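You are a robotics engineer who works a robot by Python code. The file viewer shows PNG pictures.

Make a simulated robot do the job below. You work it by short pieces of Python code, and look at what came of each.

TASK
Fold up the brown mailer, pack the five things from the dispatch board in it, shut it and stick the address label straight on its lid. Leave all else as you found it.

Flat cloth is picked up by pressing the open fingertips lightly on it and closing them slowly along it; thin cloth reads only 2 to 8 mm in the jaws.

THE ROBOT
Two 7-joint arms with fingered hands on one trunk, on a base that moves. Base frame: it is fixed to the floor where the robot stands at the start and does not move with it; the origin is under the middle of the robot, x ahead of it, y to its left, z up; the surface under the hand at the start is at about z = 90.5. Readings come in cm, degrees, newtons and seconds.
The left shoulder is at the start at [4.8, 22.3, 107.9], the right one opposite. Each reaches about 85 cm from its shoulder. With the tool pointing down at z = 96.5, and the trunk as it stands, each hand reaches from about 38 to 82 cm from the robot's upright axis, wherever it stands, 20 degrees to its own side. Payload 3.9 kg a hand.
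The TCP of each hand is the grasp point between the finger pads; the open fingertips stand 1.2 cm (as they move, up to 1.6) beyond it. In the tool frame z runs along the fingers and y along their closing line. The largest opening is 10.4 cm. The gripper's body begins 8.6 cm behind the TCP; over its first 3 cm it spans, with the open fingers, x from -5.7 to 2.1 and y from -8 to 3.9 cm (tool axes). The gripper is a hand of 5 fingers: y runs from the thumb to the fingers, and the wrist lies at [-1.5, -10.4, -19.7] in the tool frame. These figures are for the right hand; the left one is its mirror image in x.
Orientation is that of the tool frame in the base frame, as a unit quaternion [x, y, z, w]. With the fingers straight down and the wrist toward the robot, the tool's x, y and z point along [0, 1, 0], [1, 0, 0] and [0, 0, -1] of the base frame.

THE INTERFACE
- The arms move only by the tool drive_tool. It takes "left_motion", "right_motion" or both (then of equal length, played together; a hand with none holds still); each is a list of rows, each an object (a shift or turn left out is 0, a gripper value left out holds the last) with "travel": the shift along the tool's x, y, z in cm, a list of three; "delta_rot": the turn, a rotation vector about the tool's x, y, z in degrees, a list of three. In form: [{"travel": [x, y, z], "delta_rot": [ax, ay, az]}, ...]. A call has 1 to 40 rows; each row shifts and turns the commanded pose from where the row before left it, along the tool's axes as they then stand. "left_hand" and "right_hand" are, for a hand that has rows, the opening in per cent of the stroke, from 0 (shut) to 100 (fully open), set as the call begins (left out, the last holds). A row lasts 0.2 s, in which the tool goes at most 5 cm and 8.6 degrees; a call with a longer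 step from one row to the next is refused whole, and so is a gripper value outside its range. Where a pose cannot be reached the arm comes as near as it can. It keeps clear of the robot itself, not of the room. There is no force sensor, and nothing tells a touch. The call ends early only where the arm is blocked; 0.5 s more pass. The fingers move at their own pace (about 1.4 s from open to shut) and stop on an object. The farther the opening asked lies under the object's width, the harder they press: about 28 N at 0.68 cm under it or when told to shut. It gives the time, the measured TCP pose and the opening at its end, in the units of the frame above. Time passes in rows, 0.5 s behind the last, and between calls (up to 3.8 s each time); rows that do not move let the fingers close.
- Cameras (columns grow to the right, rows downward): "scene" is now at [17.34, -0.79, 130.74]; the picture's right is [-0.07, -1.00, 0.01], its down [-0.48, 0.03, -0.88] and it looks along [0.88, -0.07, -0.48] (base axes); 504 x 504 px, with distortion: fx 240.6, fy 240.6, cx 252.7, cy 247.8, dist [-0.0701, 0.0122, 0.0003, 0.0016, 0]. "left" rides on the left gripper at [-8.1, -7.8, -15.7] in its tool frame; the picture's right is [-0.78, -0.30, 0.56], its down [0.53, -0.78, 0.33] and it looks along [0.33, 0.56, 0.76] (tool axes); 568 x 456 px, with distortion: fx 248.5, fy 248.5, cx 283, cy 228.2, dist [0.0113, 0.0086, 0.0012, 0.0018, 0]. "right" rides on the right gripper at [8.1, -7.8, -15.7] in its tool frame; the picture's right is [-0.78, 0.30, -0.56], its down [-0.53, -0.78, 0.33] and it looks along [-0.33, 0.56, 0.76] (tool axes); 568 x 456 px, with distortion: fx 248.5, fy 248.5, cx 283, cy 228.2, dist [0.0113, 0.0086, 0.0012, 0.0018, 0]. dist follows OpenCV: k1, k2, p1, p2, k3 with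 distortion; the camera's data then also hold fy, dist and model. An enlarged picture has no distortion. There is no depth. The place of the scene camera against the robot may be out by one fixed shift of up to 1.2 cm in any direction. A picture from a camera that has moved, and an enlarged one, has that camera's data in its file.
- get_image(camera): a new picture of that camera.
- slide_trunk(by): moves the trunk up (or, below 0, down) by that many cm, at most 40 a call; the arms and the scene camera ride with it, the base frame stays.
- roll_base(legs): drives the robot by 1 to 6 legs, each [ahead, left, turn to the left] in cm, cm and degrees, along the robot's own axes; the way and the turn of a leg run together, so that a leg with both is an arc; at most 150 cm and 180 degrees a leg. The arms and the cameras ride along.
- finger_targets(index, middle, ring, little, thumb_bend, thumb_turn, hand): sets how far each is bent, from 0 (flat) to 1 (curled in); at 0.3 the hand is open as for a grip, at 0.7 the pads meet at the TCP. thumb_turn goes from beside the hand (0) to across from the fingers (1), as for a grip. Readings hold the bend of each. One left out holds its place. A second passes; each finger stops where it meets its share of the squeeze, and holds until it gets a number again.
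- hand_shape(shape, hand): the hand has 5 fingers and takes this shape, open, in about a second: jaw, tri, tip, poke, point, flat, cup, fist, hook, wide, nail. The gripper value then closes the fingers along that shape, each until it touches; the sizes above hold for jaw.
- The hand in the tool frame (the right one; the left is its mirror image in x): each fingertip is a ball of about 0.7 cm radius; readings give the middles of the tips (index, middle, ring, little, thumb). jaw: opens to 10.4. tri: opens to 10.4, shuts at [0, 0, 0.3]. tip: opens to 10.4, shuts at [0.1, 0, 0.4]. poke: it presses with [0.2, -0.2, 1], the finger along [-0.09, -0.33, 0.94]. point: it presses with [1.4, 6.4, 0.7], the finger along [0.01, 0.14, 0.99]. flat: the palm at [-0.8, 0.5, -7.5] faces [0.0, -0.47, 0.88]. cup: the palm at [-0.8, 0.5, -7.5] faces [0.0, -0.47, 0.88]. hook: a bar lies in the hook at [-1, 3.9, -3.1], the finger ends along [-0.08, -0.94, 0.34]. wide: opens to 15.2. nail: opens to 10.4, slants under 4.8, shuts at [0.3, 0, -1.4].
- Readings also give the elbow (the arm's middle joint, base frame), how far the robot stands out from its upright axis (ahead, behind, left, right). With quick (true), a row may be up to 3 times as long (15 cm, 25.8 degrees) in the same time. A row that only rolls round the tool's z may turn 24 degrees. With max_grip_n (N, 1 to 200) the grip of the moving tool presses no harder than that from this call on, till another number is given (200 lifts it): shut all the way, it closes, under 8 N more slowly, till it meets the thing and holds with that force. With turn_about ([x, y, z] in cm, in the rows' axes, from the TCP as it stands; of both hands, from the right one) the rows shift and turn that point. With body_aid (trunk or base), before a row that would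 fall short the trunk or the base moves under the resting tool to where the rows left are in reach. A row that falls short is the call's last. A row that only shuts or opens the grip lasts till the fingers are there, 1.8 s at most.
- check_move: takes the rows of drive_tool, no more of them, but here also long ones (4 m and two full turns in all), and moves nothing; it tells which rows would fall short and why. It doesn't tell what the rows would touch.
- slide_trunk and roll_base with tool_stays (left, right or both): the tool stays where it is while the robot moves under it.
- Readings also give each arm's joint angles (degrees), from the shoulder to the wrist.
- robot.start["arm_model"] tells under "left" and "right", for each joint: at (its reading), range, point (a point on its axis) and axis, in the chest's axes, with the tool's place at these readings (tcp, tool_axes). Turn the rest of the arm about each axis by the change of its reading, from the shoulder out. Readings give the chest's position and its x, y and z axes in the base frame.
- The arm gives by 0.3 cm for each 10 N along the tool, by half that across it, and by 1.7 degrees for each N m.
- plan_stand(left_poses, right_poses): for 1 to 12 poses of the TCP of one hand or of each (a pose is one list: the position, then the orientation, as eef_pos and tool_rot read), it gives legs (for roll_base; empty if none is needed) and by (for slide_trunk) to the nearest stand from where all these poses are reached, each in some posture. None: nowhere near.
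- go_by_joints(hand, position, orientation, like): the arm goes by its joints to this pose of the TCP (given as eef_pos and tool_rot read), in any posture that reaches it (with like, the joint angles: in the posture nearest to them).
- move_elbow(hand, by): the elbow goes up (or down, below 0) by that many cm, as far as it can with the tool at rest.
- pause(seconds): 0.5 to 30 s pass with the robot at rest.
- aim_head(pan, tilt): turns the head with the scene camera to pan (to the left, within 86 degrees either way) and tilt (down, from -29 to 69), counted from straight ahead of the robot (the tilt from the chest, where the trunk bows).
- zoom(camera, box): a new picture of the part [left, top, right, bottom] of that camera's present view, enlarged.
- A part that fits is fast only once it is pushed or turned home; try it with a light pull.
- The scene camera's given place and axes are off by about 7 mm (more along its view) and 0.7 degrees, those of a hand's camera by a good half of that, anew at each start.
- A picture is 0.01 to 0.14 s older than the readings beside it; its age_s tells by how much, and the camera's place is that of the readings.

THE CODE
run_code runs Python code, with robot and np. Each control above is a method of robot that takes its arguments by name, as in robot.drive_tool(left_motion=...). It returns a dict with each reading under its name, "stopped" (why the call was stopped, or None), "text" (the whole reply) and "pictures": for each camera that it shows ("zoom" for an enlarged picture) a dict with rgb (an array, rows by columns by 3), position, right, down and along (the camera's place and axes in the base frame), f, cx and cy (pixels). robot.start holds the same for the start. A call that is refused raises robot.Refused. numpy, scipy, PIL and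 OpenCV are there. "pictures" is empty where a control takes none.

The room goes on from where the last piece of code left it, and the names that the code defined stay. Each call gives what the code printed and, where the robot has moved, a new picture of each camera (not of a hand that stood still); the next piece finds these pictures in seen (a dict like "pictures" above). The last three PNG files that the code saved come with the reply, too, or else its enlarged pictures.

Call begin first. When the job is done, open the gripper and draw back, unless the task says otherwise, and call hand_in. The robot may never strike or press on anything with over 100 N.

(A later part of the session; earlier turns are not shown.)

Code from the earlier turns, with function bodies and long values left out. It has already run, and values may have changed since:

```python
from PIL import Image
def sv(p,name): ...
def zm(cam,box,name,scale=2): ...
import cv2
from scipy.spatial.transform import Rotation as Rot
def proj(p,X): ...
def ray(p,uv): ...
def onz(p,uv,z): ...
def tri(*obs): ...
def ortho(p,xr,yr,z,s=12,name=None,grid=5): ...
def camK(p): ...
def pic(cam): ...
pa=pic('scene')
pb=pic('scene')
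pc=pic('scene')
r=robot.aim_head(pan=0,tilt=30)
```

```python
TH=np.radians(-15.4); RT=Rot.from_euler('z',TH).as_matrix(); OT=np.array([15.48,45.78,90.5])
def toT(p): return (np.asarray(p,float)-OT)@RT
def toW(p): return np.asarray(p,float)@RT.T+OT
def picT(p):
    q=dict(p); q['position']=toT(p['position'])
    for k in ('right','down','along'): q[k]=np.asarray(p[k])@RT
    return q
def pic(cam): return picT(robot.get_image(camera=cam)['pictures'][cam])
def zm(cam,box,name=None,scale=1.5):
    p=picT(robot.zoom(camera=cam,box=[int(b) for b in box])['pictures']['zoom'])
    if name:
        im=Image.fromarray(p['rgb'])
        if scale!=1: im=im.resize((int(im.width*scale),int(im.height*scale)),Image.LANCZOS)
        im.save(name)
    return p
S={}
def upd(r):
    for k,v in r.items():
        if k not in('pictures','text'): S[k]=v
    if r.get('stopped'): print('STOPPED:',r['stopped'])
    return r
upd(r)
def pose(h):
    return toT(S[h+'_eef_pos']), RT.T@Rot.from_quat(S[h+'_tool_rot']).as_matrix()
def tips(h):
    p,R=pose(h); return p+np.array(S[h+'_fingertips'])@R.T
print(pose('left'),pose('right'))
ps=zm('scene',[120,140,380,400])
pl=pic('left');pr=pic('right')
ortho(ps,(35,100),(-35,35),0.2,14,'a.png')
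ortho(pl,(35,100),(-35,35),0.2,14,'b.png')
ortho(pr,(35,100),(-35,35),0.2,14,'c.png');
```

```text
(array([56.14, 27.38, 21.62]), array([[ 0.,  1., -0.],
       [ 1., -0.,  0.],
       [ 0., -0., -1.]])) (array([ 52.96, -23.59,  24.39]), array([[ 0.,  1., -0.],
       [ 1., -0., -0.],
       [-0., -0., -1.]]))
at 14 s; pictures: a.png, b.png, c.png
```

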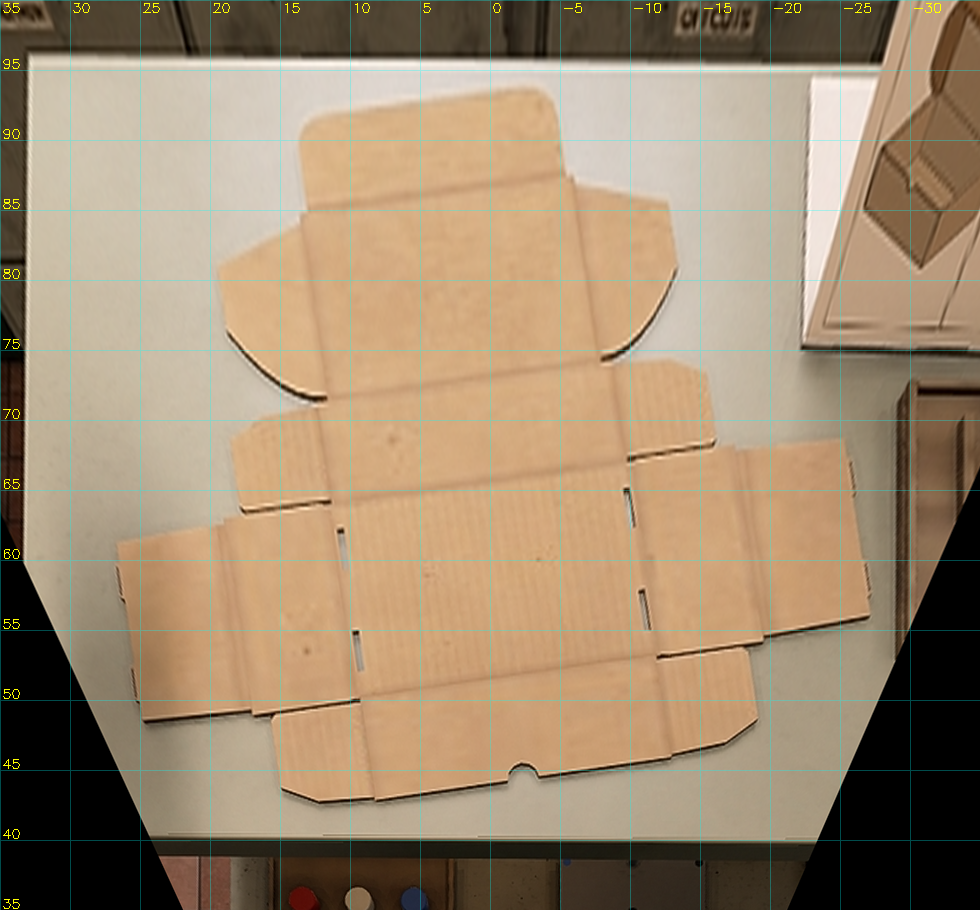

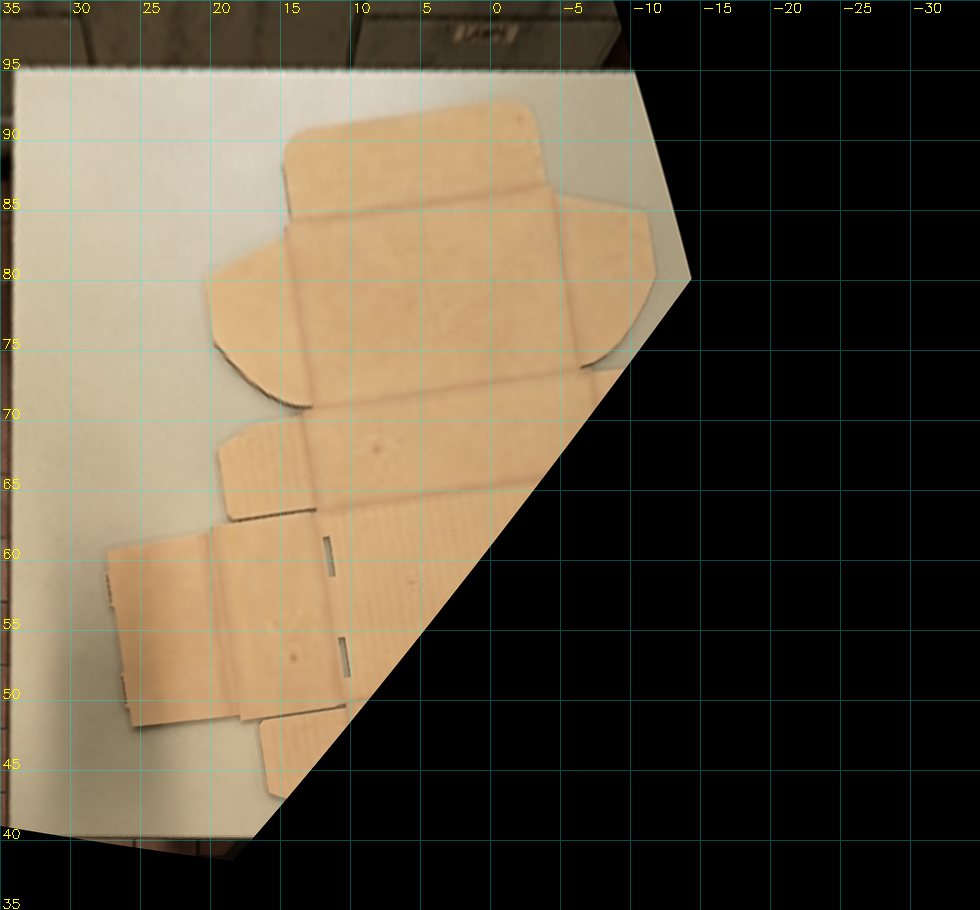

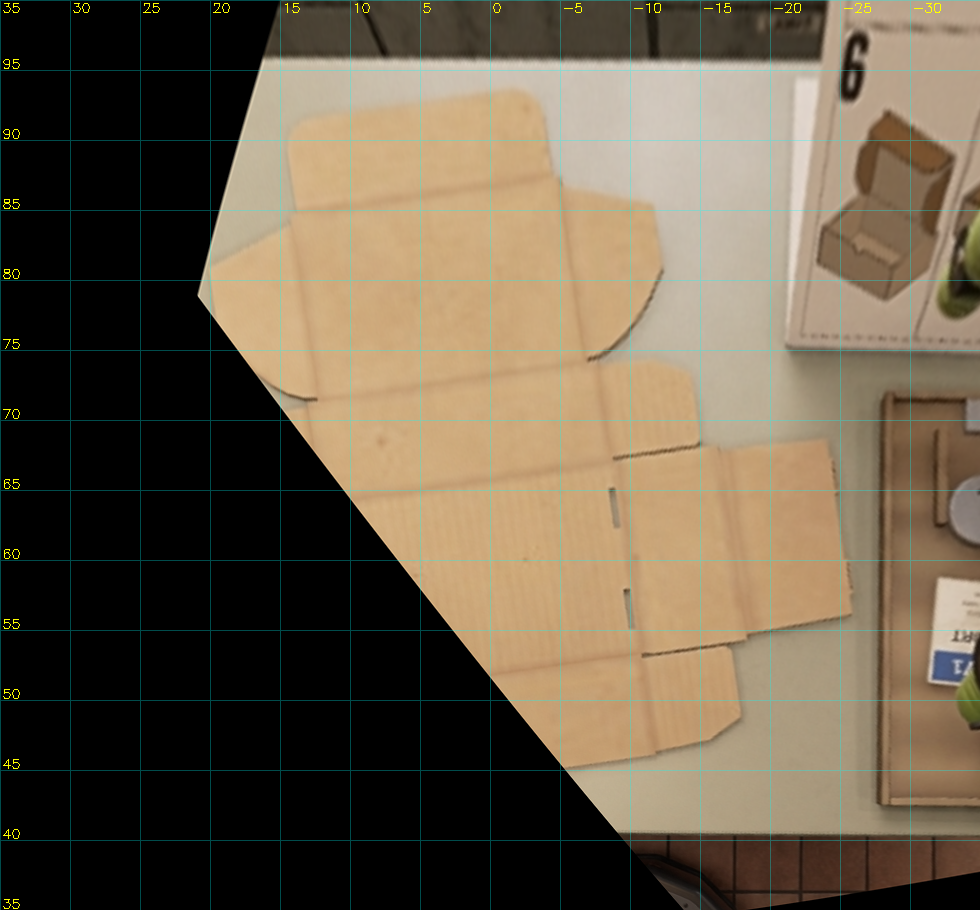

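```python
from scipy.spatial.transform import Slerp
from scipy.optimize import least_squares
def nrm(v): v=np.asarray(v,float); return v/np.linalg.norm(v)
def Rzy(z,y):
    z=nrm(z); y=np.asarray(y,float); y=nrm(y-z*(y@z)); return np.stack([np.cross(y,z),y,z],1)
def Rax(ax,deg): return Rot.from_rotvec(nrm(ax)*np.radians(deg)).as_matrix()
RD=Rzy([0,0,-1],[1,0,0])
def Rtool(yaw=0,pitch=0,roll=0):
    # yaw about z(up); pitch>0 tilts the fingers (z) toward tool y (ahead); roll about the horizontal heading axis
    return Rax([0,0,1],yaw)@Rax([1,0,0],roll)@Rax([0,1,0],-pitch)@RD
def interp(p0,R0,wps,v,w):
    out=[]
    for p1,R1 in wps:
        p1=np.asarray(p1,float)
        ang=np.degrees(Rot.from_matrix(R0.T@R1).magnitude())
        n=max(1,int(np.ceil(max(np.linalg.norm(p1-p0)/v,ang/w)-1e-6)))
        rv=Rot.from_matrix(R0.T@R1).as_rotvec()
        for i in range(1,n+1): out.append((p0+(p1-p0)*i/n,R0@Rot.from_rotvec(rv*i/n).as_matrix()))
        p0,R0=p1,R1
    return out
def torows(p0,R0,path):
    rows=[]
    for p1,R1 in path:
        rows.append({'travel':[float(a) for a in R0.T@(p1-p0)],'delta_rot':[float(a) for a in np.degrees(Rot.from_matrix(R0.T@R1).as_rotvec())]})
        p0,R0=p1,R1
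    return rows
AM=robot.start['arm_model']
def fk(h,q):
    m=AM[h]; R=np.eye(3); t=np.zeros(3); pts=[]
    for i in range(7):
        a=np.array(m['axis'][i]); c=np.array(m['point'][i]); pts.append(R@c+t)
        Ri=Rot.from_rotvec(nrm(a)*np.radians(q[i]-m['at'][i])).as_matrix()
        t=t+R@(c-Ri@c); R=R@Ri
    C=RT.T@np.array(S['chest axes']).T; c0=toT(S['chest position'])
    return c0+C@(R@np.array(m['tcp'])+t), C@R@np.array(m['tool_axes']).T, [c0+C@p for p in pts]
def ik(h,p,R,q0=None,dz=0,wreg=0.002):
    q0=np.array(S[h+'_joint angles'] if q0 is None else q0,float); rg=np.array(AM[h]['range'])
    def f(q):
        pp,RR,_=fk(h,q); return np.r_[pp+[0,0,dz]-p,30*Rot.from_matrix(RR.T@R).as_rotvec(),wreg*(q-q0)]
    s=least_squares(f,np.clip(q0,rg[:,0]+1.1,rg[:,1]-1.1),bounds=(rg[:,0]+1,rg[:,1]-1))
    return s.x,np.linalg.norm(s.fun[:6])
for h in('left','right'):
    pp,RR,pts=fk(h,S[h+'_joint angles']); print(pp-pose(h)[0],np.degrees(Rot.from_matrix(RR.T@pose(h)[1]).as_rotvec()),np.array(pts))
r=upd(robot.slide_trunk(by=10)); print(r['text'])
```

```text
[-0.11  0.03  0.2 ] [0.06 0.15 0.05] [[ 4.63 15.22 17.31]
 [ 4.63 22.17 17.31]
 [12.62 27.85 16.7 ]
 [32.02 40.24 16.93]
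 [37.46 37.42 24.69]
 [45.61 28.94 41.55]
 [48.92 28.93 37.15]]
[-0.24 -0.01  0.11] [ 0.02 -0.07  0.04] [[  4.63 -15.49  17.31]
 [  4.63 -22.44  17.31]
 [ 11.89 -28.92  18.66]
 [ 29.64 -42.86  23.2 ]
 [ 34.72 -38.03  30.17]
 [ 42.3  -25.09  44.24]
 [ 45.6  -25.1   39.84]]
clock: 16.0
left_eef_pos: [77.18, 57.16, 122.17]
left_tool_rot: [0.796, 0.606, -0.001, 0.0]
left_width: 10.38
left_shape: jaw
left_bend: [0.3, 0.3, 0.3, 0.3, 0.3, 0.97]
left_fingertips: [[-0.62, 5.78, 0.4], [1.03, 5.85, 0.45], [2.79, 5.97, -0.04], [4.23, 5.72, -1.9], [0.04, -5.99, 0.2]]
left_joint angles: [84.9, 29.1, -25.9, 82.0, 42.7, -114.2, 20.0]
left_elbow: [55.01, 73.83, 116.77]
right_eef_pos: [60.23, 9.04, 124.74]
right_tool_rot: [0.795, 0.607, 0.001, 0.001]
right_width: 10.35
right_shape: jaw
right_bend: [0.3, 0.3, 0.3, 0.3, 0.3, 0.97]
right_fingertips: [[0.58, 5.85, 0.25], [-1.09, 5.91, 0.38], [-2.83, 5.86, -0.04], [-4.27, 5.71, -1.91], [-0.03, -5.92, 0.18]]
right_joint angles: [106.9, 41.9, -63.0, 87.7, -107.0, 100.7, -139.7]
right_elbow: [29.26, -2.85, 126.12]
trunk travel left (down, up): [-30.0, 9.1]
robot x, y, heading: [15.48, 45.78, -15.4]
stands out: [64.2, 36.6, 45.0, 50.7]
chest position: [13.48, 46.19, 118.77]
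chest axes: [[0.9636, -0.2652, -0.0334], [0.2654, 0.9641, 0.0001], [0.0322, -0.009, 0.9994]]
head pan, tilt: [0.0, 30.1]
at 16 s; pictures: scene, right, left
```

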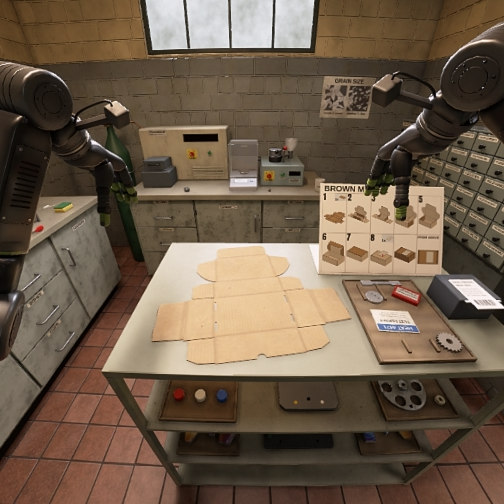

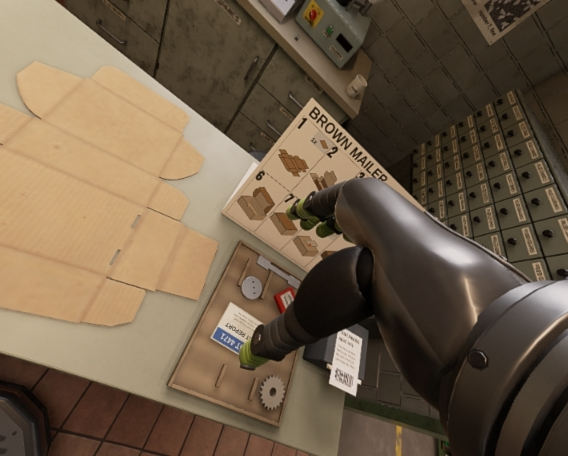

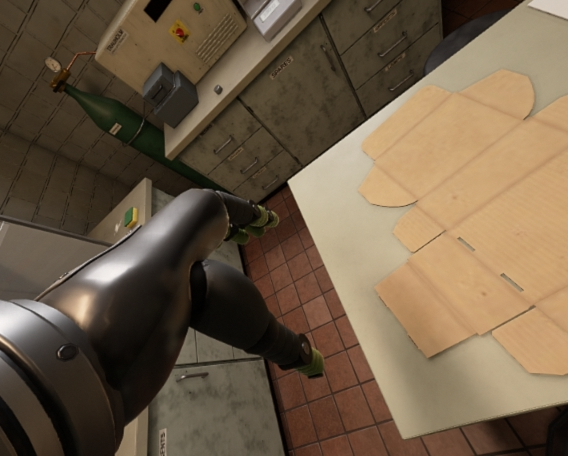

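```python
CMD={}
def cur(h): return CMD.get(h) or pose(h)
BASE_ON_CMD=False
def mv(L=None,R=None,v=3.0,w=7.0,lh=None,rh=None,grip=None,hold=0,quiet=False,**kw):
    paths={}
    for h,wp in(('left',L),('right',R)):
        if wp is None: continue
        if isinstance(wp,tuple): wp=[wp]
        p0,R0=cur(h) if BASE_ON_CMD else pose(h)
        wp2=[];Rl=cur(h)[1];pl_=cur(h)[0]
        for p_,R_ in wp:
            Rl=Rl if R_ is None else R_; pl_=pl_ if p_ is None else np.asarray(p_,float); wp2.append((pl_,Rl))
        paths[h]=interp(p0,R0,wp2,v,w)
    n=max(len(p) for p in paths.values())+hold
    for h in paths: paths[h]+= [paths[h][-1]]*(n-len(paths[h]))
    r=None
    for i in range(0,n,40):
        a=dict(kw)
        for h in paths:
            p0,R0=cur(h) if BASE_ON_CMD else pose(h)
            a[h+'_motion']=torows(p0,R0,paths[h][i:i+40])
        if i==0:
            if lh is not None: a['left_hand']=lh
            if rh is not None: a['right_hand']=rh
            if grip is not None: a['max_grip_n']=grip
        r=upd(robot.drive_tool(**a))
        for h in paths: CMD[h]=paths[h][min(i+40,n)-1]
        if r.get('stopped'):
            for h in paths: CMD.pop(h,None)
            break
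    if not quiet:
        for h in paths:
            p,Rm=pose(h); pc,Rc=paths[h][-1]
            print(h,'at',p,'err',p-pc,'rot err',np.degrees(Rot.from_matrix(Rm@Rc.T).as_rotvec()),'w',S[h+'_width'],'q',np.round(S[h+'_joint angles']).astype(int))
    return r
def chk(h,wp):
    if isinstance(wp,tuple): wp=[wp]
    p0,R0=pose(h); rows=torows(p0,R0,[(np.asarray(p,float),R) for p,R in wp])
    r=robot.check_move(**{h+'_motion':rows}); return r['text']
print(chk('right',([52,-5,26],Rtool(75))))
r=mv(R=([52,-5,26],Rtool(75)))
print(r['text'])
```

```text
right hand would fall short: row 1 (row 1: joint 7 at its end (1 is at the shoulder); short by 8.4 cm and 31.0 degrees; another posture of the arm reaches the last pose; with body_aid the robot looks for a place from which the rows are in reach)
right fingertips at the last pose, as now bent (base frame): [[66.6, 32.4, 116.5], [68.1, 31.6, 116.4], [69.6, 30.7, 116.8], [70.8, 29.8, 118.7], [61.2, 22.0, 116.6]]
right at [ 52.38 -12.74  29.65] err [ 0.38 -7.74  3.65] rot err [ -0.35   0.11 -30.94] w 10.35 q [  99   35  -61   86  -91   87 -172]
clock: 18.4
left_eef_pos: [76.98, 57.25, 122.19]
left_tool_rot: [0.796, 0.606, -0.001, 0.0]
left_width: 10.38
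left_shape: jaw
left_bend: [0.3, 0.3, 0.3, 0.3, 0.3, 0.97]
left_fingertips: [[-0.62, 5.78, 0.4], [1.03, 5.85, 0.45], [2.79, 5.97, -0.04], [4.23, 5.72, -1.9], [0.04, -5.99, 0.2]]
left_joint angles: [84.7, 29.1, -25.9, 82.2, 42.8, -114.3, 20.1]
left_elbow: [54.72, 73.73, 116.8]
right_eef_pos: [62.6, 19.59, 120.15]
right_tool_rot: [0.51, 0.86, -0.003, -0.001]
right_width: 10.35
right_shape: jaw
right_bend: [0.3, 0.3, 0.3, 0.3, 0.3, 0.97]
right_fingertips: [[0.58, 5.85, 0.25], [-1.09, 5.91, 0.38], [-2.83, 5.86, -0.04], [-4.27, 5.71, -1.91], [-0.03, -5.92, 0.18]]
right_joint angles: [98.9, 35.4, -60.7, 86.0, -91.2, 87.2, -172.2]
right_elbow: [33.14, -0.37, 123.27]
right hand out of reach, approached as far as the arm can: row 7 (row 7: joint 7 at its end (1 is at the shoulder); short by 0.9 cm and 4.0 degrees)
right joints allow a turn about the tool's z of: [150.0, 0.0]
trunk travel left (down, up): [-30.0, 9.1]
robot x, y, heading: [15.48, 45.78, -15.4]
stands out: [64.0, 36.5, 45.1, 47.8]
chest position: [13.4, 46.24, 118.76]
chest axes: [[0.9636, -0.2652, -0.0321], [0.2654, 0.9641, -0.0002], [0.031, -0.0083, 0.9995]]
head pan, tilt: [0.0, 30.1]
at 18 s; pictures: scene, right
```

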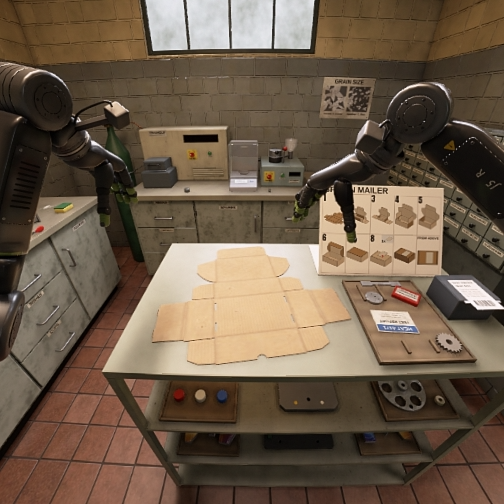

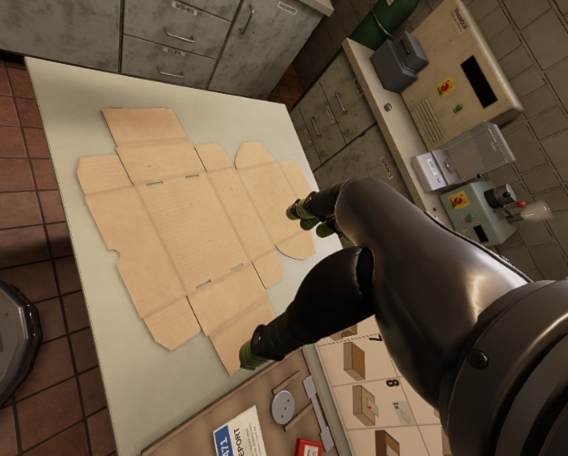

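```python
def quatW(R): return [float(a) for a in Rot.from_matrix(RT@R).as_quat()]
def gj(h,p,R,like=None):
    a=dict(hand=h,position=[float(x) for x in toW(p)],orientation=quatW(R))
    if like is not None: a['like']=[float(x) for x in like]
    r=upd(robot.go_by_joints(**a)); CMD[h]=(np.asarray(p,float),R)
    print(h,pose(h)[0],np.round(S[h+'_joint angles'])); return r
CMD.clear()
q,e=ik('right',np.array([52,-5,30.]),Rtool(75),[99,35,-61,86,89,-87,8]); print(q,e)
try:
    r=gj('right',[52,-5,30],Rtool(75),q)
except robot.Refused as ex: print(ex)
```

```text
[ 98.05  21.14 -57.34  69.43  98.74 -90.87 -22.08] 0.0007255092576259995
right [52.14 -4.94 30.04] [ 97.  21. -56.  70.  97. -92. -22.]
at 25 s; pictures: scene, right
```

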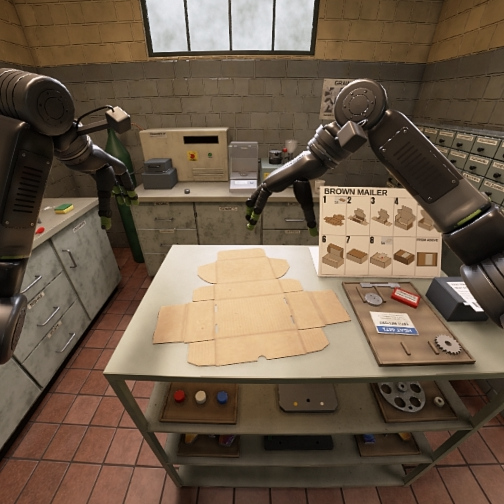

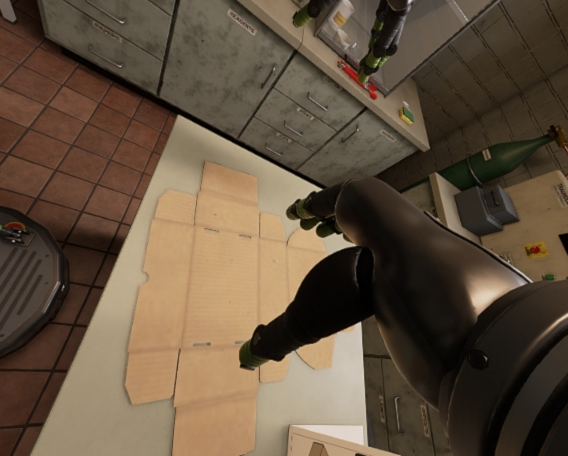

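```python
mv(R=([52,-2,33],Rtool(90)))
ims=[];FT={}
def snap(lbl):
    p=zm('scene',[205,125,345,265]); im=p['rgb'].copy(); cv2.putText(im,lbl,(5,20),0,0.7,(255,255,0),2); ims.append(im)
    FT[lbl]=np.array(S['right_fingertips']); print(lbl,S['right_width'],S['right_bend'],S['right_fingertips'])
def shape(h,s): return upd(robot.hand_shape(shape=s,hand=h))
def fing(h,**k): return upd(robot.finger_targets(hand=h,**k))
def grip(h,pct,n=None,rows=1):
    a={h+'_motion':[{'travel':[0,0,0]}]*rows,h+'_hand':pct}
    if n: a['max_grip_n']=n
    return upd(robot.drive_tool(**a))
snap('jaw')
shape('right','nail'); snap('nail100')
for g in (45,25,0):
    grip('right',g); snap('nail%d'%g)
shape('right','flat'); snap('flat')
Image.fromarray(np.vstack([np.hstack(ims[:3]),np.hstack(ims[3:6])])).save('a.png')
ims=[]
for s in ('poke','point','hook','wide','tip'):
    shape('right',s); snap(s)
grip('right',0); snap('tip0')
Image.fromarray(np.vstack([np.hstack(ims[:3]),np.hstack(ims[3:6])])).save('b.png')
print(pose('right'))
```

```text
right at [52.02 -2.06 32.83] err [ 0.02 -0.06 -0.17] rot err [ 0.29 -0.42 -0.  ] w 10.34 q [101  12 -54  56 102 -98 -38]
jaw 10.34 [0.3, 0.3, 0.3, 0.3, 0.3, 0.97] [[0.58, 5.85, 0.25], [-1.09, 5.91, 0.38], [-2.83, 5.86, -0.04], [-4.27, 5.71, -1.91], [-0.03, -5.92, 0.18]]
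nail100 10.35 [0.3, 0.92, 0.93, 0.93, 0.3, 0.97] [[-0.03, 5.82, 0.32], [-0.92, -0.4, -4.57], [-2.45, -0.7, -5.25], [-3.73, -0.86, -5.76], [-0.03, -5.92, 0.18]]
nail45 4.7 [0.6, 0.93, 0.95, 0.96, 0.39, 1.0] [[0.11, 3.1, -1.43], [-0.92, -0.49, -4.68], [-2.47, -0.72, -5.58], [-3.7, -0.73, -6.14], [0.04, -3.11, -1.41]]
nail25 2.51 [0.71, 0.93, 0.95, 0.96, 0.5, 1.0] [[0.25, 1.92, -1.43], [-0.92, -0.49, -4.68], [-2.47, -0.72, -5.58], [-3.7, -0.73, -6.14], [0.18, -2.01, -1.42]]
nail0 0.0 [0.76, 0.93, 0.95, 0.96, 0.52, 1.0] [[0.32, 0.51, -1.32], [-0.92, -0.49, -4.68], [-2.47, -0.65, -5.5], [-3.7, -0.73, -6.14], [0.23, -0.69, -1.58]]
flat 9.58 [0.03, 0.05, 0.04, 0.16, 0.33, 0.22] [[0.94, 9.27, -2.13], [-1.13, 9.9, -1.35], [-3.41, 9.3, -2.01], [-5.56, 6.57, -2.65], [4.4, 5.4, -4.64]]
poke 0.0 [0.68, 0.9, 0.93, 0.92, 1.0, 0.96] [[0.24, 0.62, 0.54], [-0.93, -0.27, -4.22], [-2.68, -0.67, -5.26], [-3.91, -0.88, -5.54], [0.99, 0.01, -3.94]]
point 0.0 [0.26, 0.98, 0.96, 0.96, 1.0, 0.59] [[1.32, 6.19, 0.11], [-0.98, -0.75, -5.44], [-2.45, -1.05, -5.62], [-3.72, -1.1, -6.06], [1.77, 3.2, -2.65]]
hook 3.98 [0.58, 0.52, 0.55, 0.62, 0.76, 0.17] [[0.74, 3.34, -1.52], [-0.99, 3.69, -1.06], [-2.77, 3.36, -1.39], [-4.74, 2.49, -2.81], [4.89, 4.88, -4.24]]
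wide 12.77 [0.17, 0.18, 0.18, 0.03, 0.0, 0.78] [[0.59, 7.87, -1.24], [-1.11, 8.0, -1.21], [-2.75, 7.68, -1.36], [-4.63, 7.37, -3.37], [0.65, -7.8, -0.94]]
tip 9.51 [0.32, 0.91, 0.92, 0.92, 0.34, 0.97] [[-0.03, 5.57, 0.28], [-0.98, -0.33, -4.4], [-2.59, -0.69, -5.12], [-3.73, -0.91, -5.44], [0.07, -5.98, 0.14]]
tip0 0.11 [0.67, 0.93, 0.95, 0.96, 0.69, 1.0] [[0.07, 0.83, 0.5], [-0.86, -0.42, -4.66], [-2.52, -0.66, -5.47], [-3.6, -0.79, -6.21], [0.03, -0.93, 0.29]]
(array([52.03, -2.09, 32.87]), array([[-1.  ,  0.  ,  0.01],
       [ 0.  ,  1.  ,  0.  ],
       [-0.01,  0.  , -1.  ]]))
at 45 s; pictures: scene, right, a.png, b.png
```

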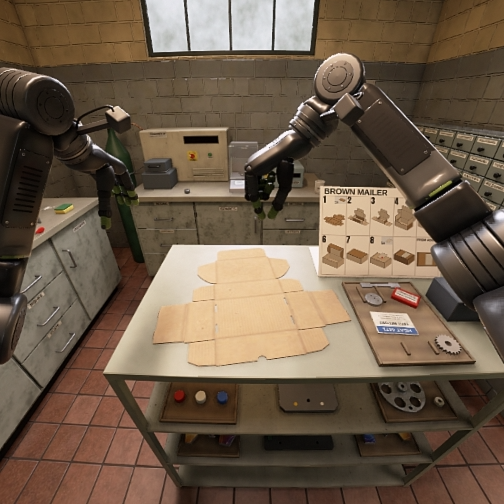

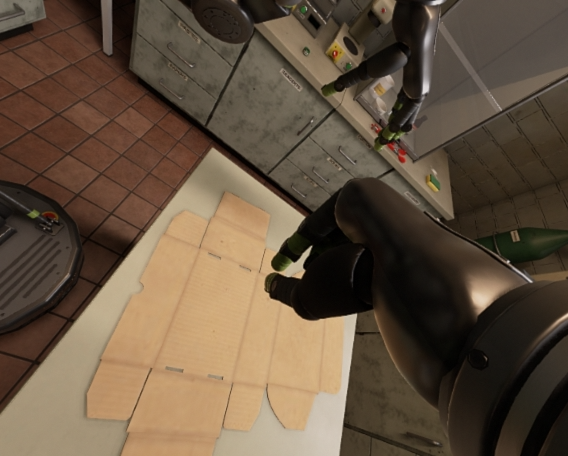

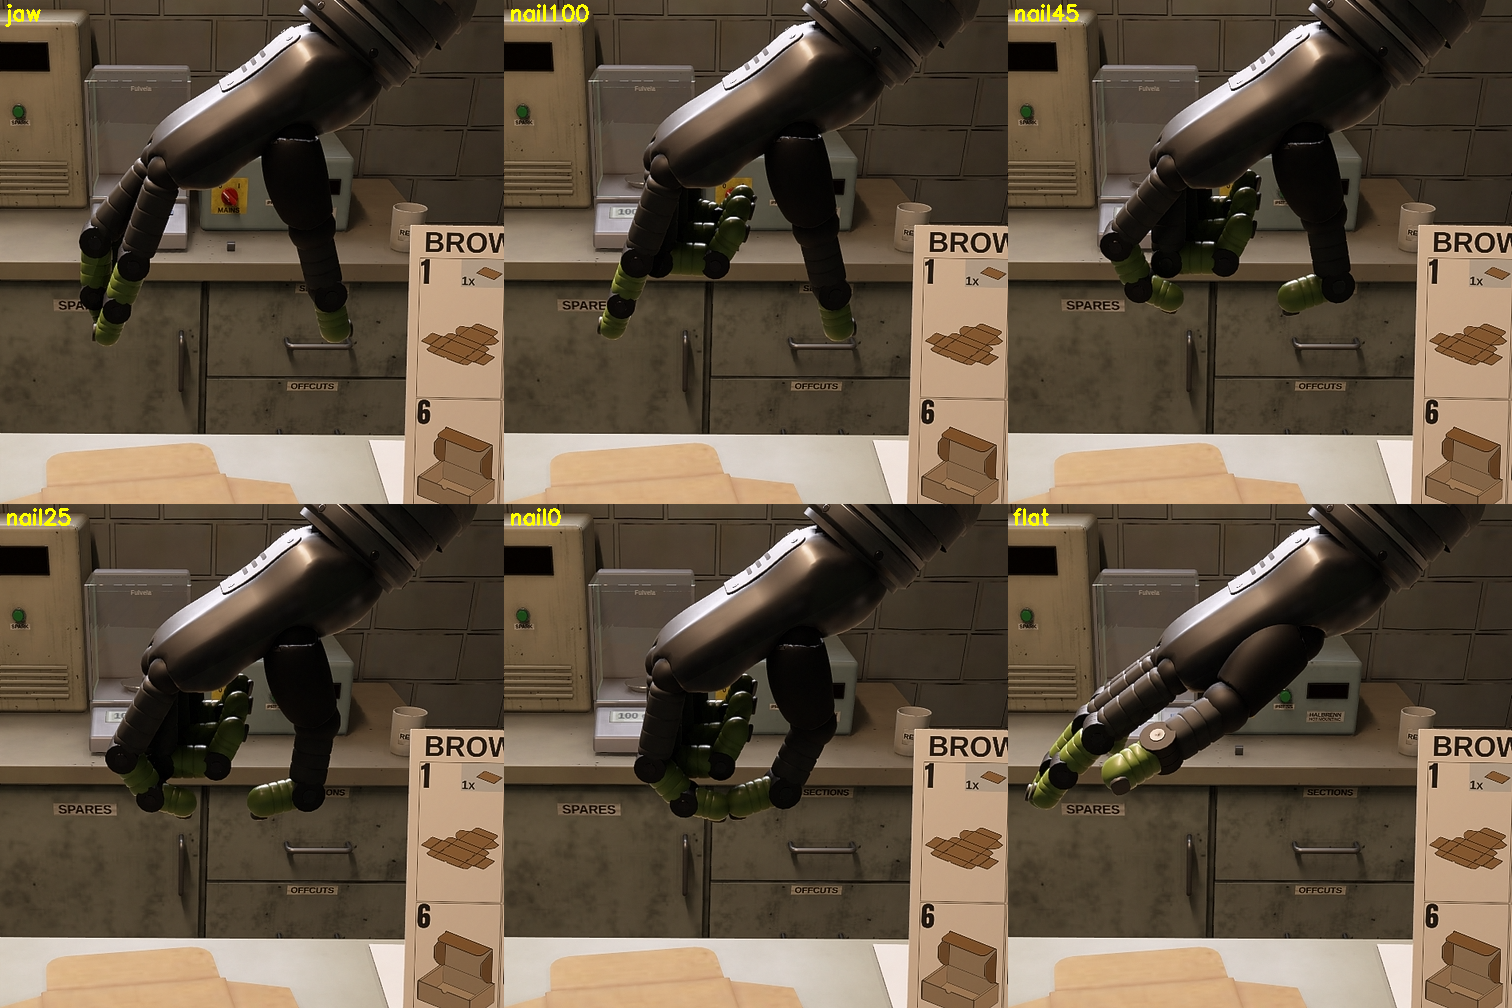

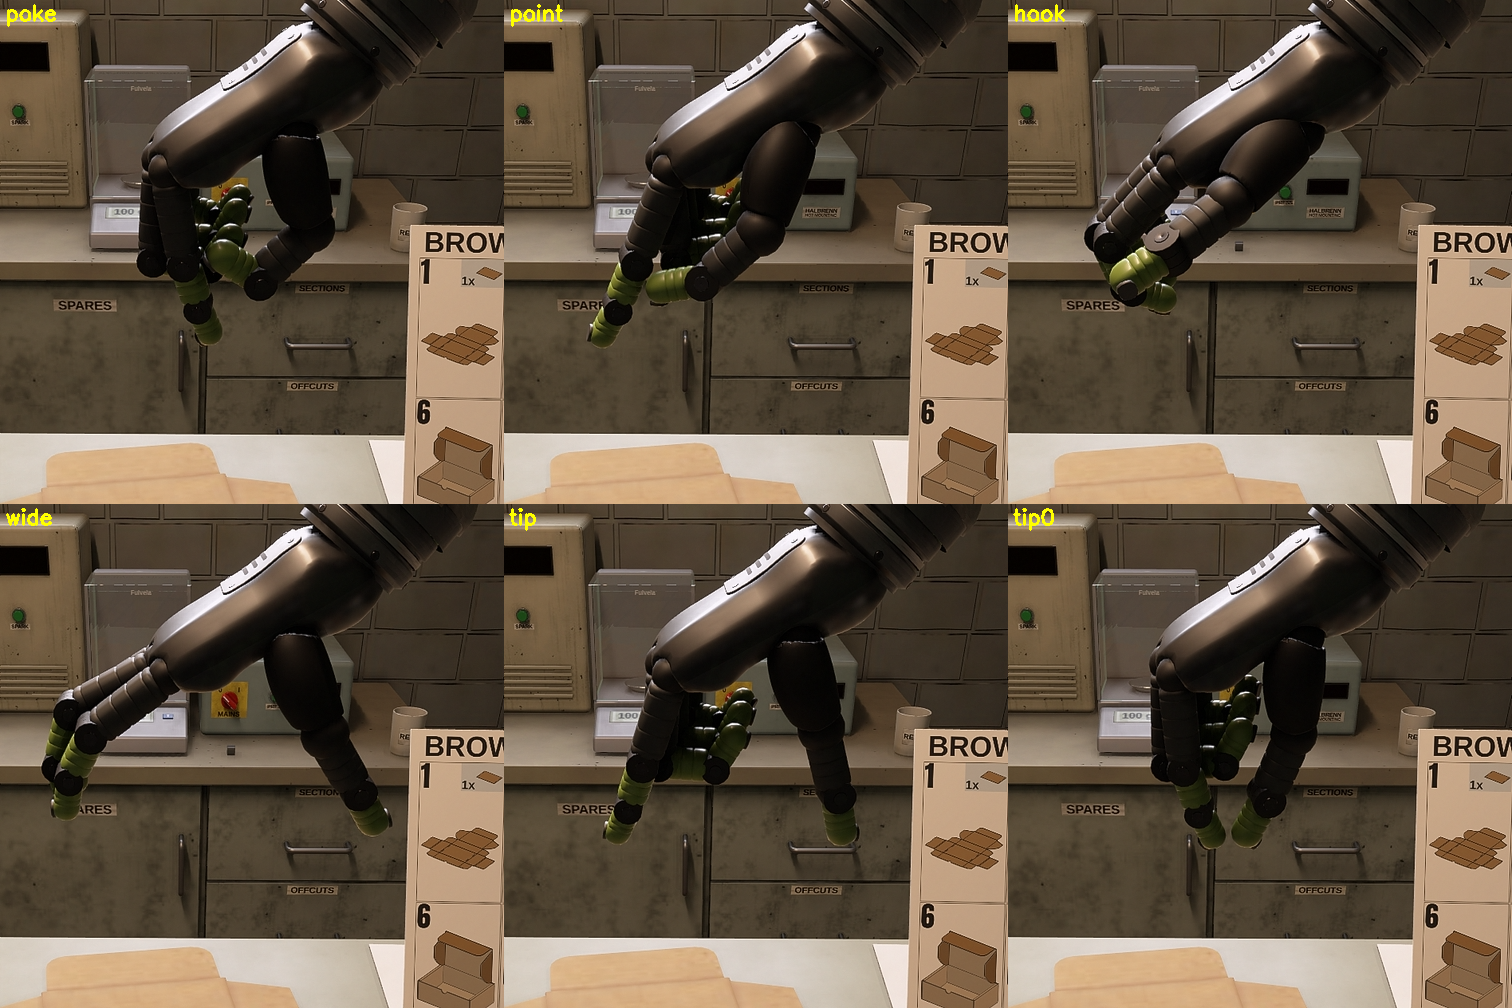

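```python
shape('right','nail'); grip('right',45)
mv(R=([40,0,43],Rtool(90)))
upd(robot.aim_head(pan=0,tilt=5))
p=pic('scene'); c=proj(p,tips('right')[[0,4]].mean(0)); print(c,p['position'])
pz=zm('scene',[c[0]-60,c[1]-80,c[0]+60,c[1]+40],None)
im=cv2.resize(pz['rgb'],None,fx=2,fy=2,interpolation=cv2.INTER_CUBIC)
im=np.clip(255*(im/255.)**0.6,0,255).astype(np.uint8)
for t in tips('right'):
    u=proj(pz,t)*2; cv2.circle(im,(int(u[0]),int(u[1])),3,(255,0,0),-1)
    cv2.circle(im,(int(u[0]),int(u[1])),int(2*pz['f']*0.7/np.linalg.norm(t-pz['position'])),(255,0,0),1)
Image.fromarray(im).save('a.png')
```

```text
right at [39.77  0.1  43.06] err [-0.23  0.1   0.06] rot err [-0.23 -0.03 -0.  ] w 4.69 q [ 113   14  -52   70  113 -102  -16]
[252.09 308.49] [12.06 -0.08 55.19]
at 50 s; pictures: scene, right, a.png
```

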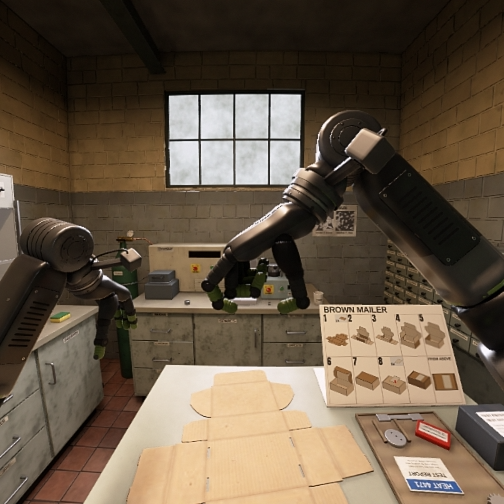

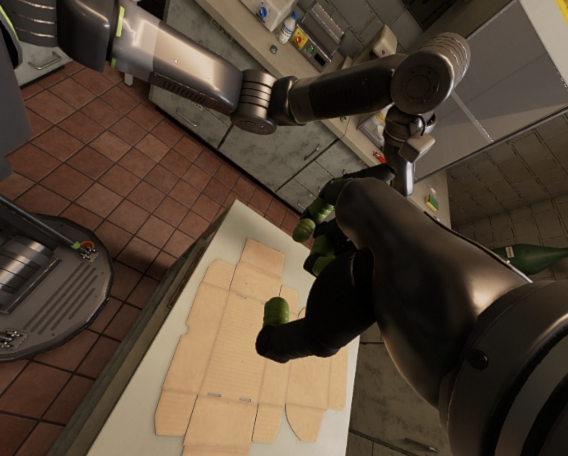

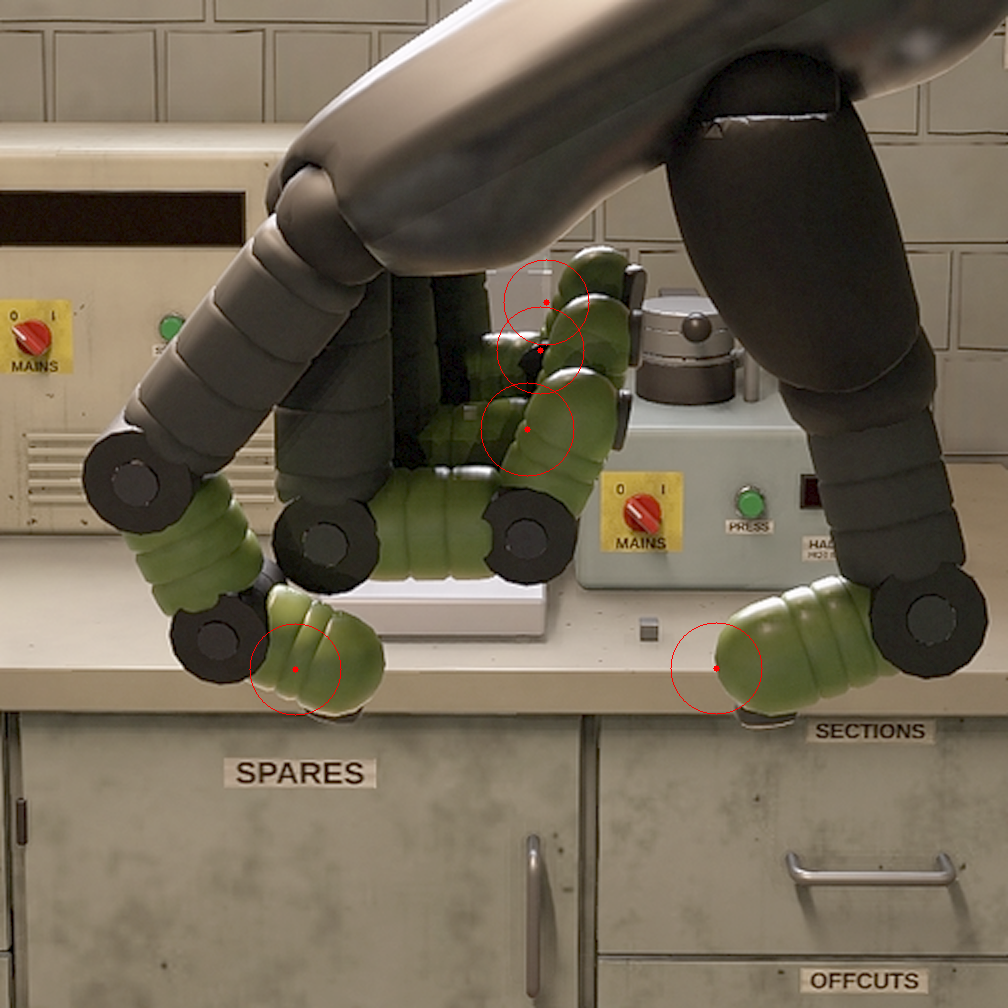

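```python
CAL=[]
CAL.append(('scene',zm('scene',[c[0]-60,c[1]-80,c[0]+60,c[1]+40]),'tips',tips('right')))
upd(robot.aim_head(pan=0,tilt=42))
shape('right','fist'); shape('left','fist')
VIEWS=[]
def rec(cams):
    for cam in cams:
        p=pic(cam); VIEWS.append((cam,p))
poses=[([48,-12,20],Rtool(50,0)),([52,-16,14],Rtool(0,0)),([62,-14,20],Rtool(-25,-10)),([50,-10,24],Rtool(15,-20,15)),([45,-14,10],Rtool(10,10,0))]
for p_,R_ in poses:
    M=np.diag([1,-1,1]); 
    pl_=np.array(p_)*[1,-1,1]+[0,8,0]; Rl_=M@R_@np.diag([-1,1,1])
    mv(R=(p_,R_),L=(pl_,Rl_))
    rec(['left','right'])
ims=[v[1]['rgb'] for v in VIEWS]
Image.fromarray(np.vstack([np.hstack(ims[0::2]),np.hstack(ims[1::2])])).resize((1900,610)).save('a.png')
```

```text
left at [47.98 19.88 20.23] err [-0.02 -0.12  0.23] rot err [ 0.21 -0.15 -0.  ] w 0.0 q [ 67  41 -30 102  79 -98  -4]
right at [ 47.97 -12.15  19.97] err [-0.03 -0.15 -0.03] rot err [ 0.16  0.2  -0.04] w 0.0 q [ 87  43 -61 103  86 -79   9]
left at [52.   24.01 13.93] err [ 0.    0.01 -0.07] rot err [-0.53  0.26  0.13] w 0.0 q [ 61  42 -36 108  48 -99  39]
right at [ 52.03 -16.05  14.06] err [ 0.03 -0.05  0.06] rot err [ 0.14  0.18 -0.13] w 0.0 q [ 86  42 -71 108  57 -88  61]
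left at [62.15 21.91 20.05] err [ 0.15 -0.09  0.05] rot err [ 0.36 -0.2  -0.01] w 0.0 q [  83   21  -43   66   37 -108   47]
right at [ 62.16 -13.82  20.01] err [0.16 0.18 0.01] rot err [ 0.11 -0.14  0.02] w 0.0 q [ 96  18 -71  63  59 -99  63]
left at [49.87 17.98 23.88] err [-0.13 -0.02 -0.12] rot err [ 0.17  0.18 -0.24] w 0.0 q [  87   36  -49   83   85 -106   31]
right at [49.77 -9.91 23.8 ] err [-0.23  0.09 -0.2 ] rot err [-0.13 -0.02  0.01] w 0.0 q [  91   29  -57   83   86 -100   40]
left at [44.98 22.01 10.17] err [-0.02  0.01  0.17] rot err [-0.09 -0.14  0.22] w 0.0 q [ 61  64 -54 130  48 -74  53]
right at [ 45.01 -14.21  10.09] err [ 0.01 -0.21  0.09] rot err [-0.19  0.05 -0.07] w 0.0 q [ 71  49 -66 130  42 -84  64]
at 66 s; pictures: scene, right, left, a.png
```

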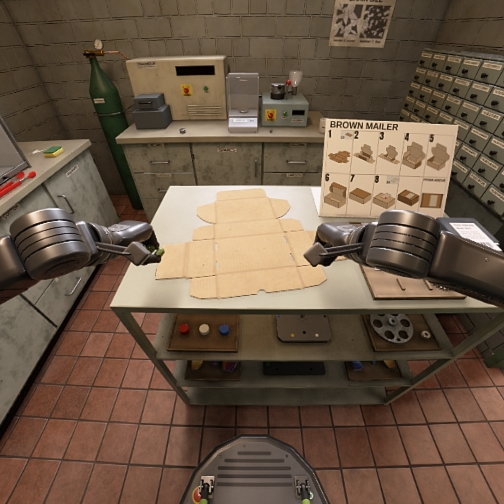

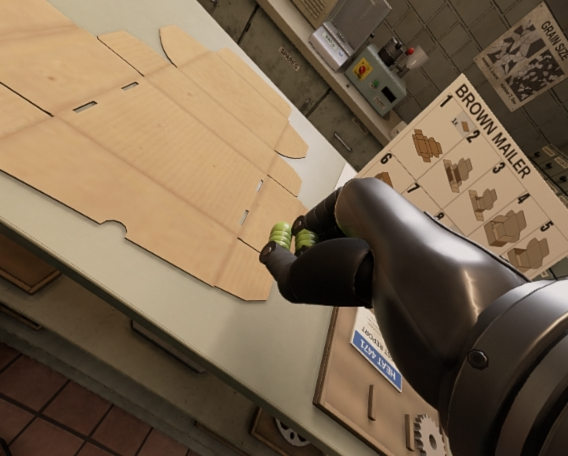

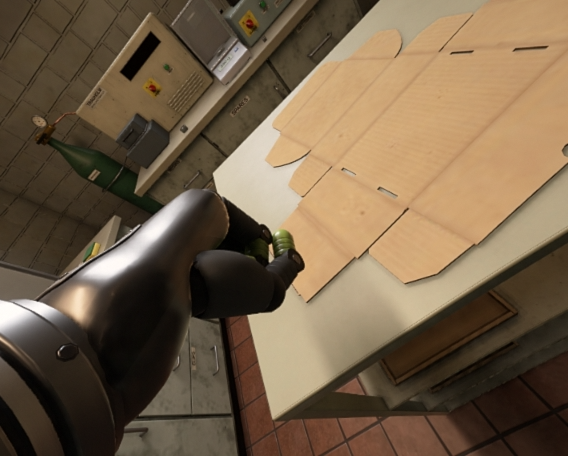

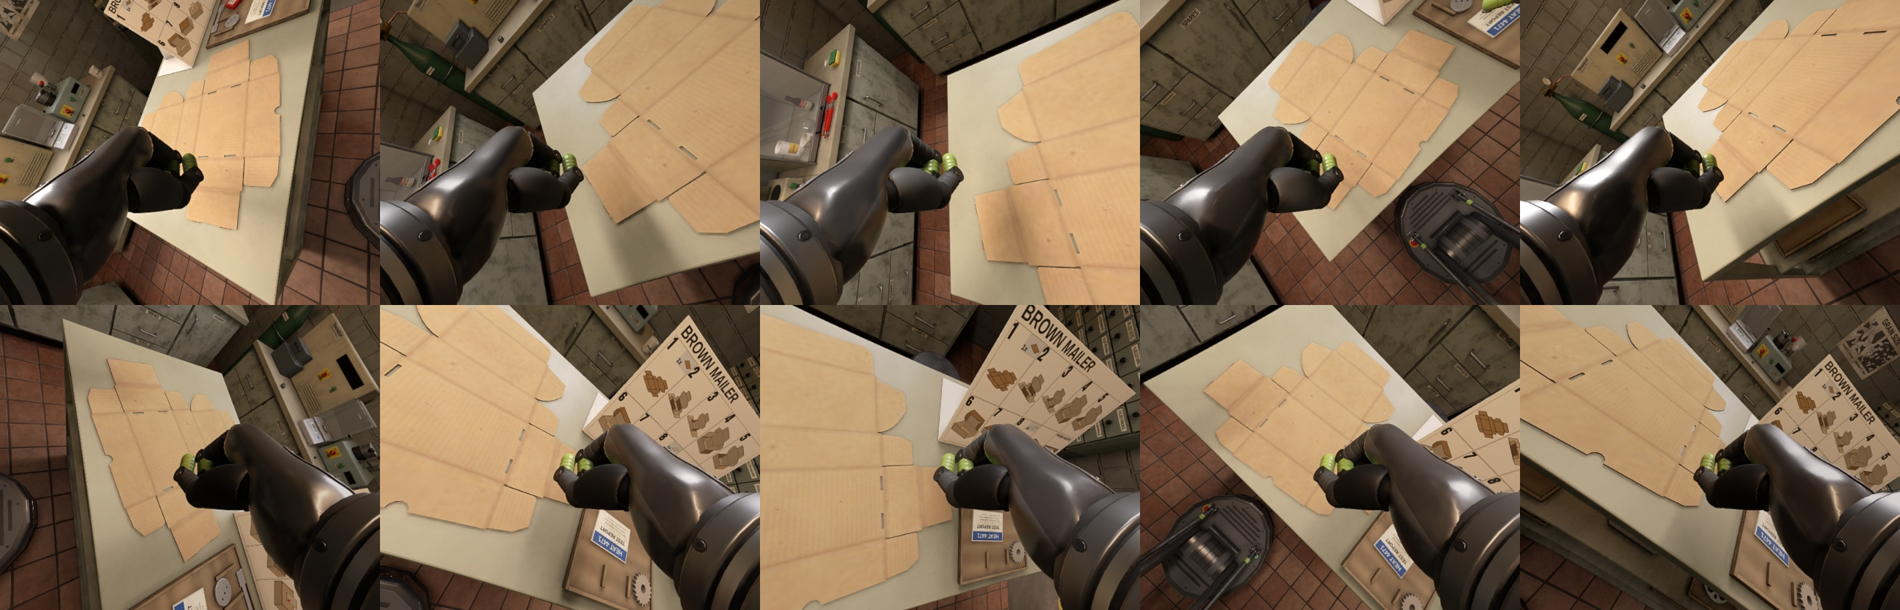

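```python
mv(R=([48,-26,26],Rtool(0,10)),L=([48,30,26],Rtool(0,10)))
for pan,tilt in((0,42),(20,55),(-25,30)):
    upd(robot.aim_head(pan=pan,tilt=tilt)); p=pic('scene'); VIEWS.append(('scene',p))
    c=proj(p,[64,1,0]); VIEWS.append(('scene',zm('scene',[max(0,c[0]-115),max(0,c[1]-115),min(504,c[0]+115),min(504,c[1]+115)])))
upd(robot.aim_head(pan=0,tilt=42))
XR,YR,SS=(38,98),(-32,32),14
ref=ortho(VIEWS[11][1],XR,YR,0.2,SS,'a.png',grid=0)
print(ref.shape)
```

```text
left at [48.2  29.86 25.99] err [ 0.2  -0.14 -0.01] rot err [-0.41 -0.21 -0.14] w 0.0 q [ 80  62 -44 115  65 -92  42]
right at [ 47.94 -26.06  26.1 ] err [-0.06 -0.06  0.1 ] rot err [0.11 0.11 0.  ] w 0.0 q [ 88  58 -54 117  65 -92  50]
(840, 896, 3)
at 73 s; pictures: scene, right, left, a.png
```

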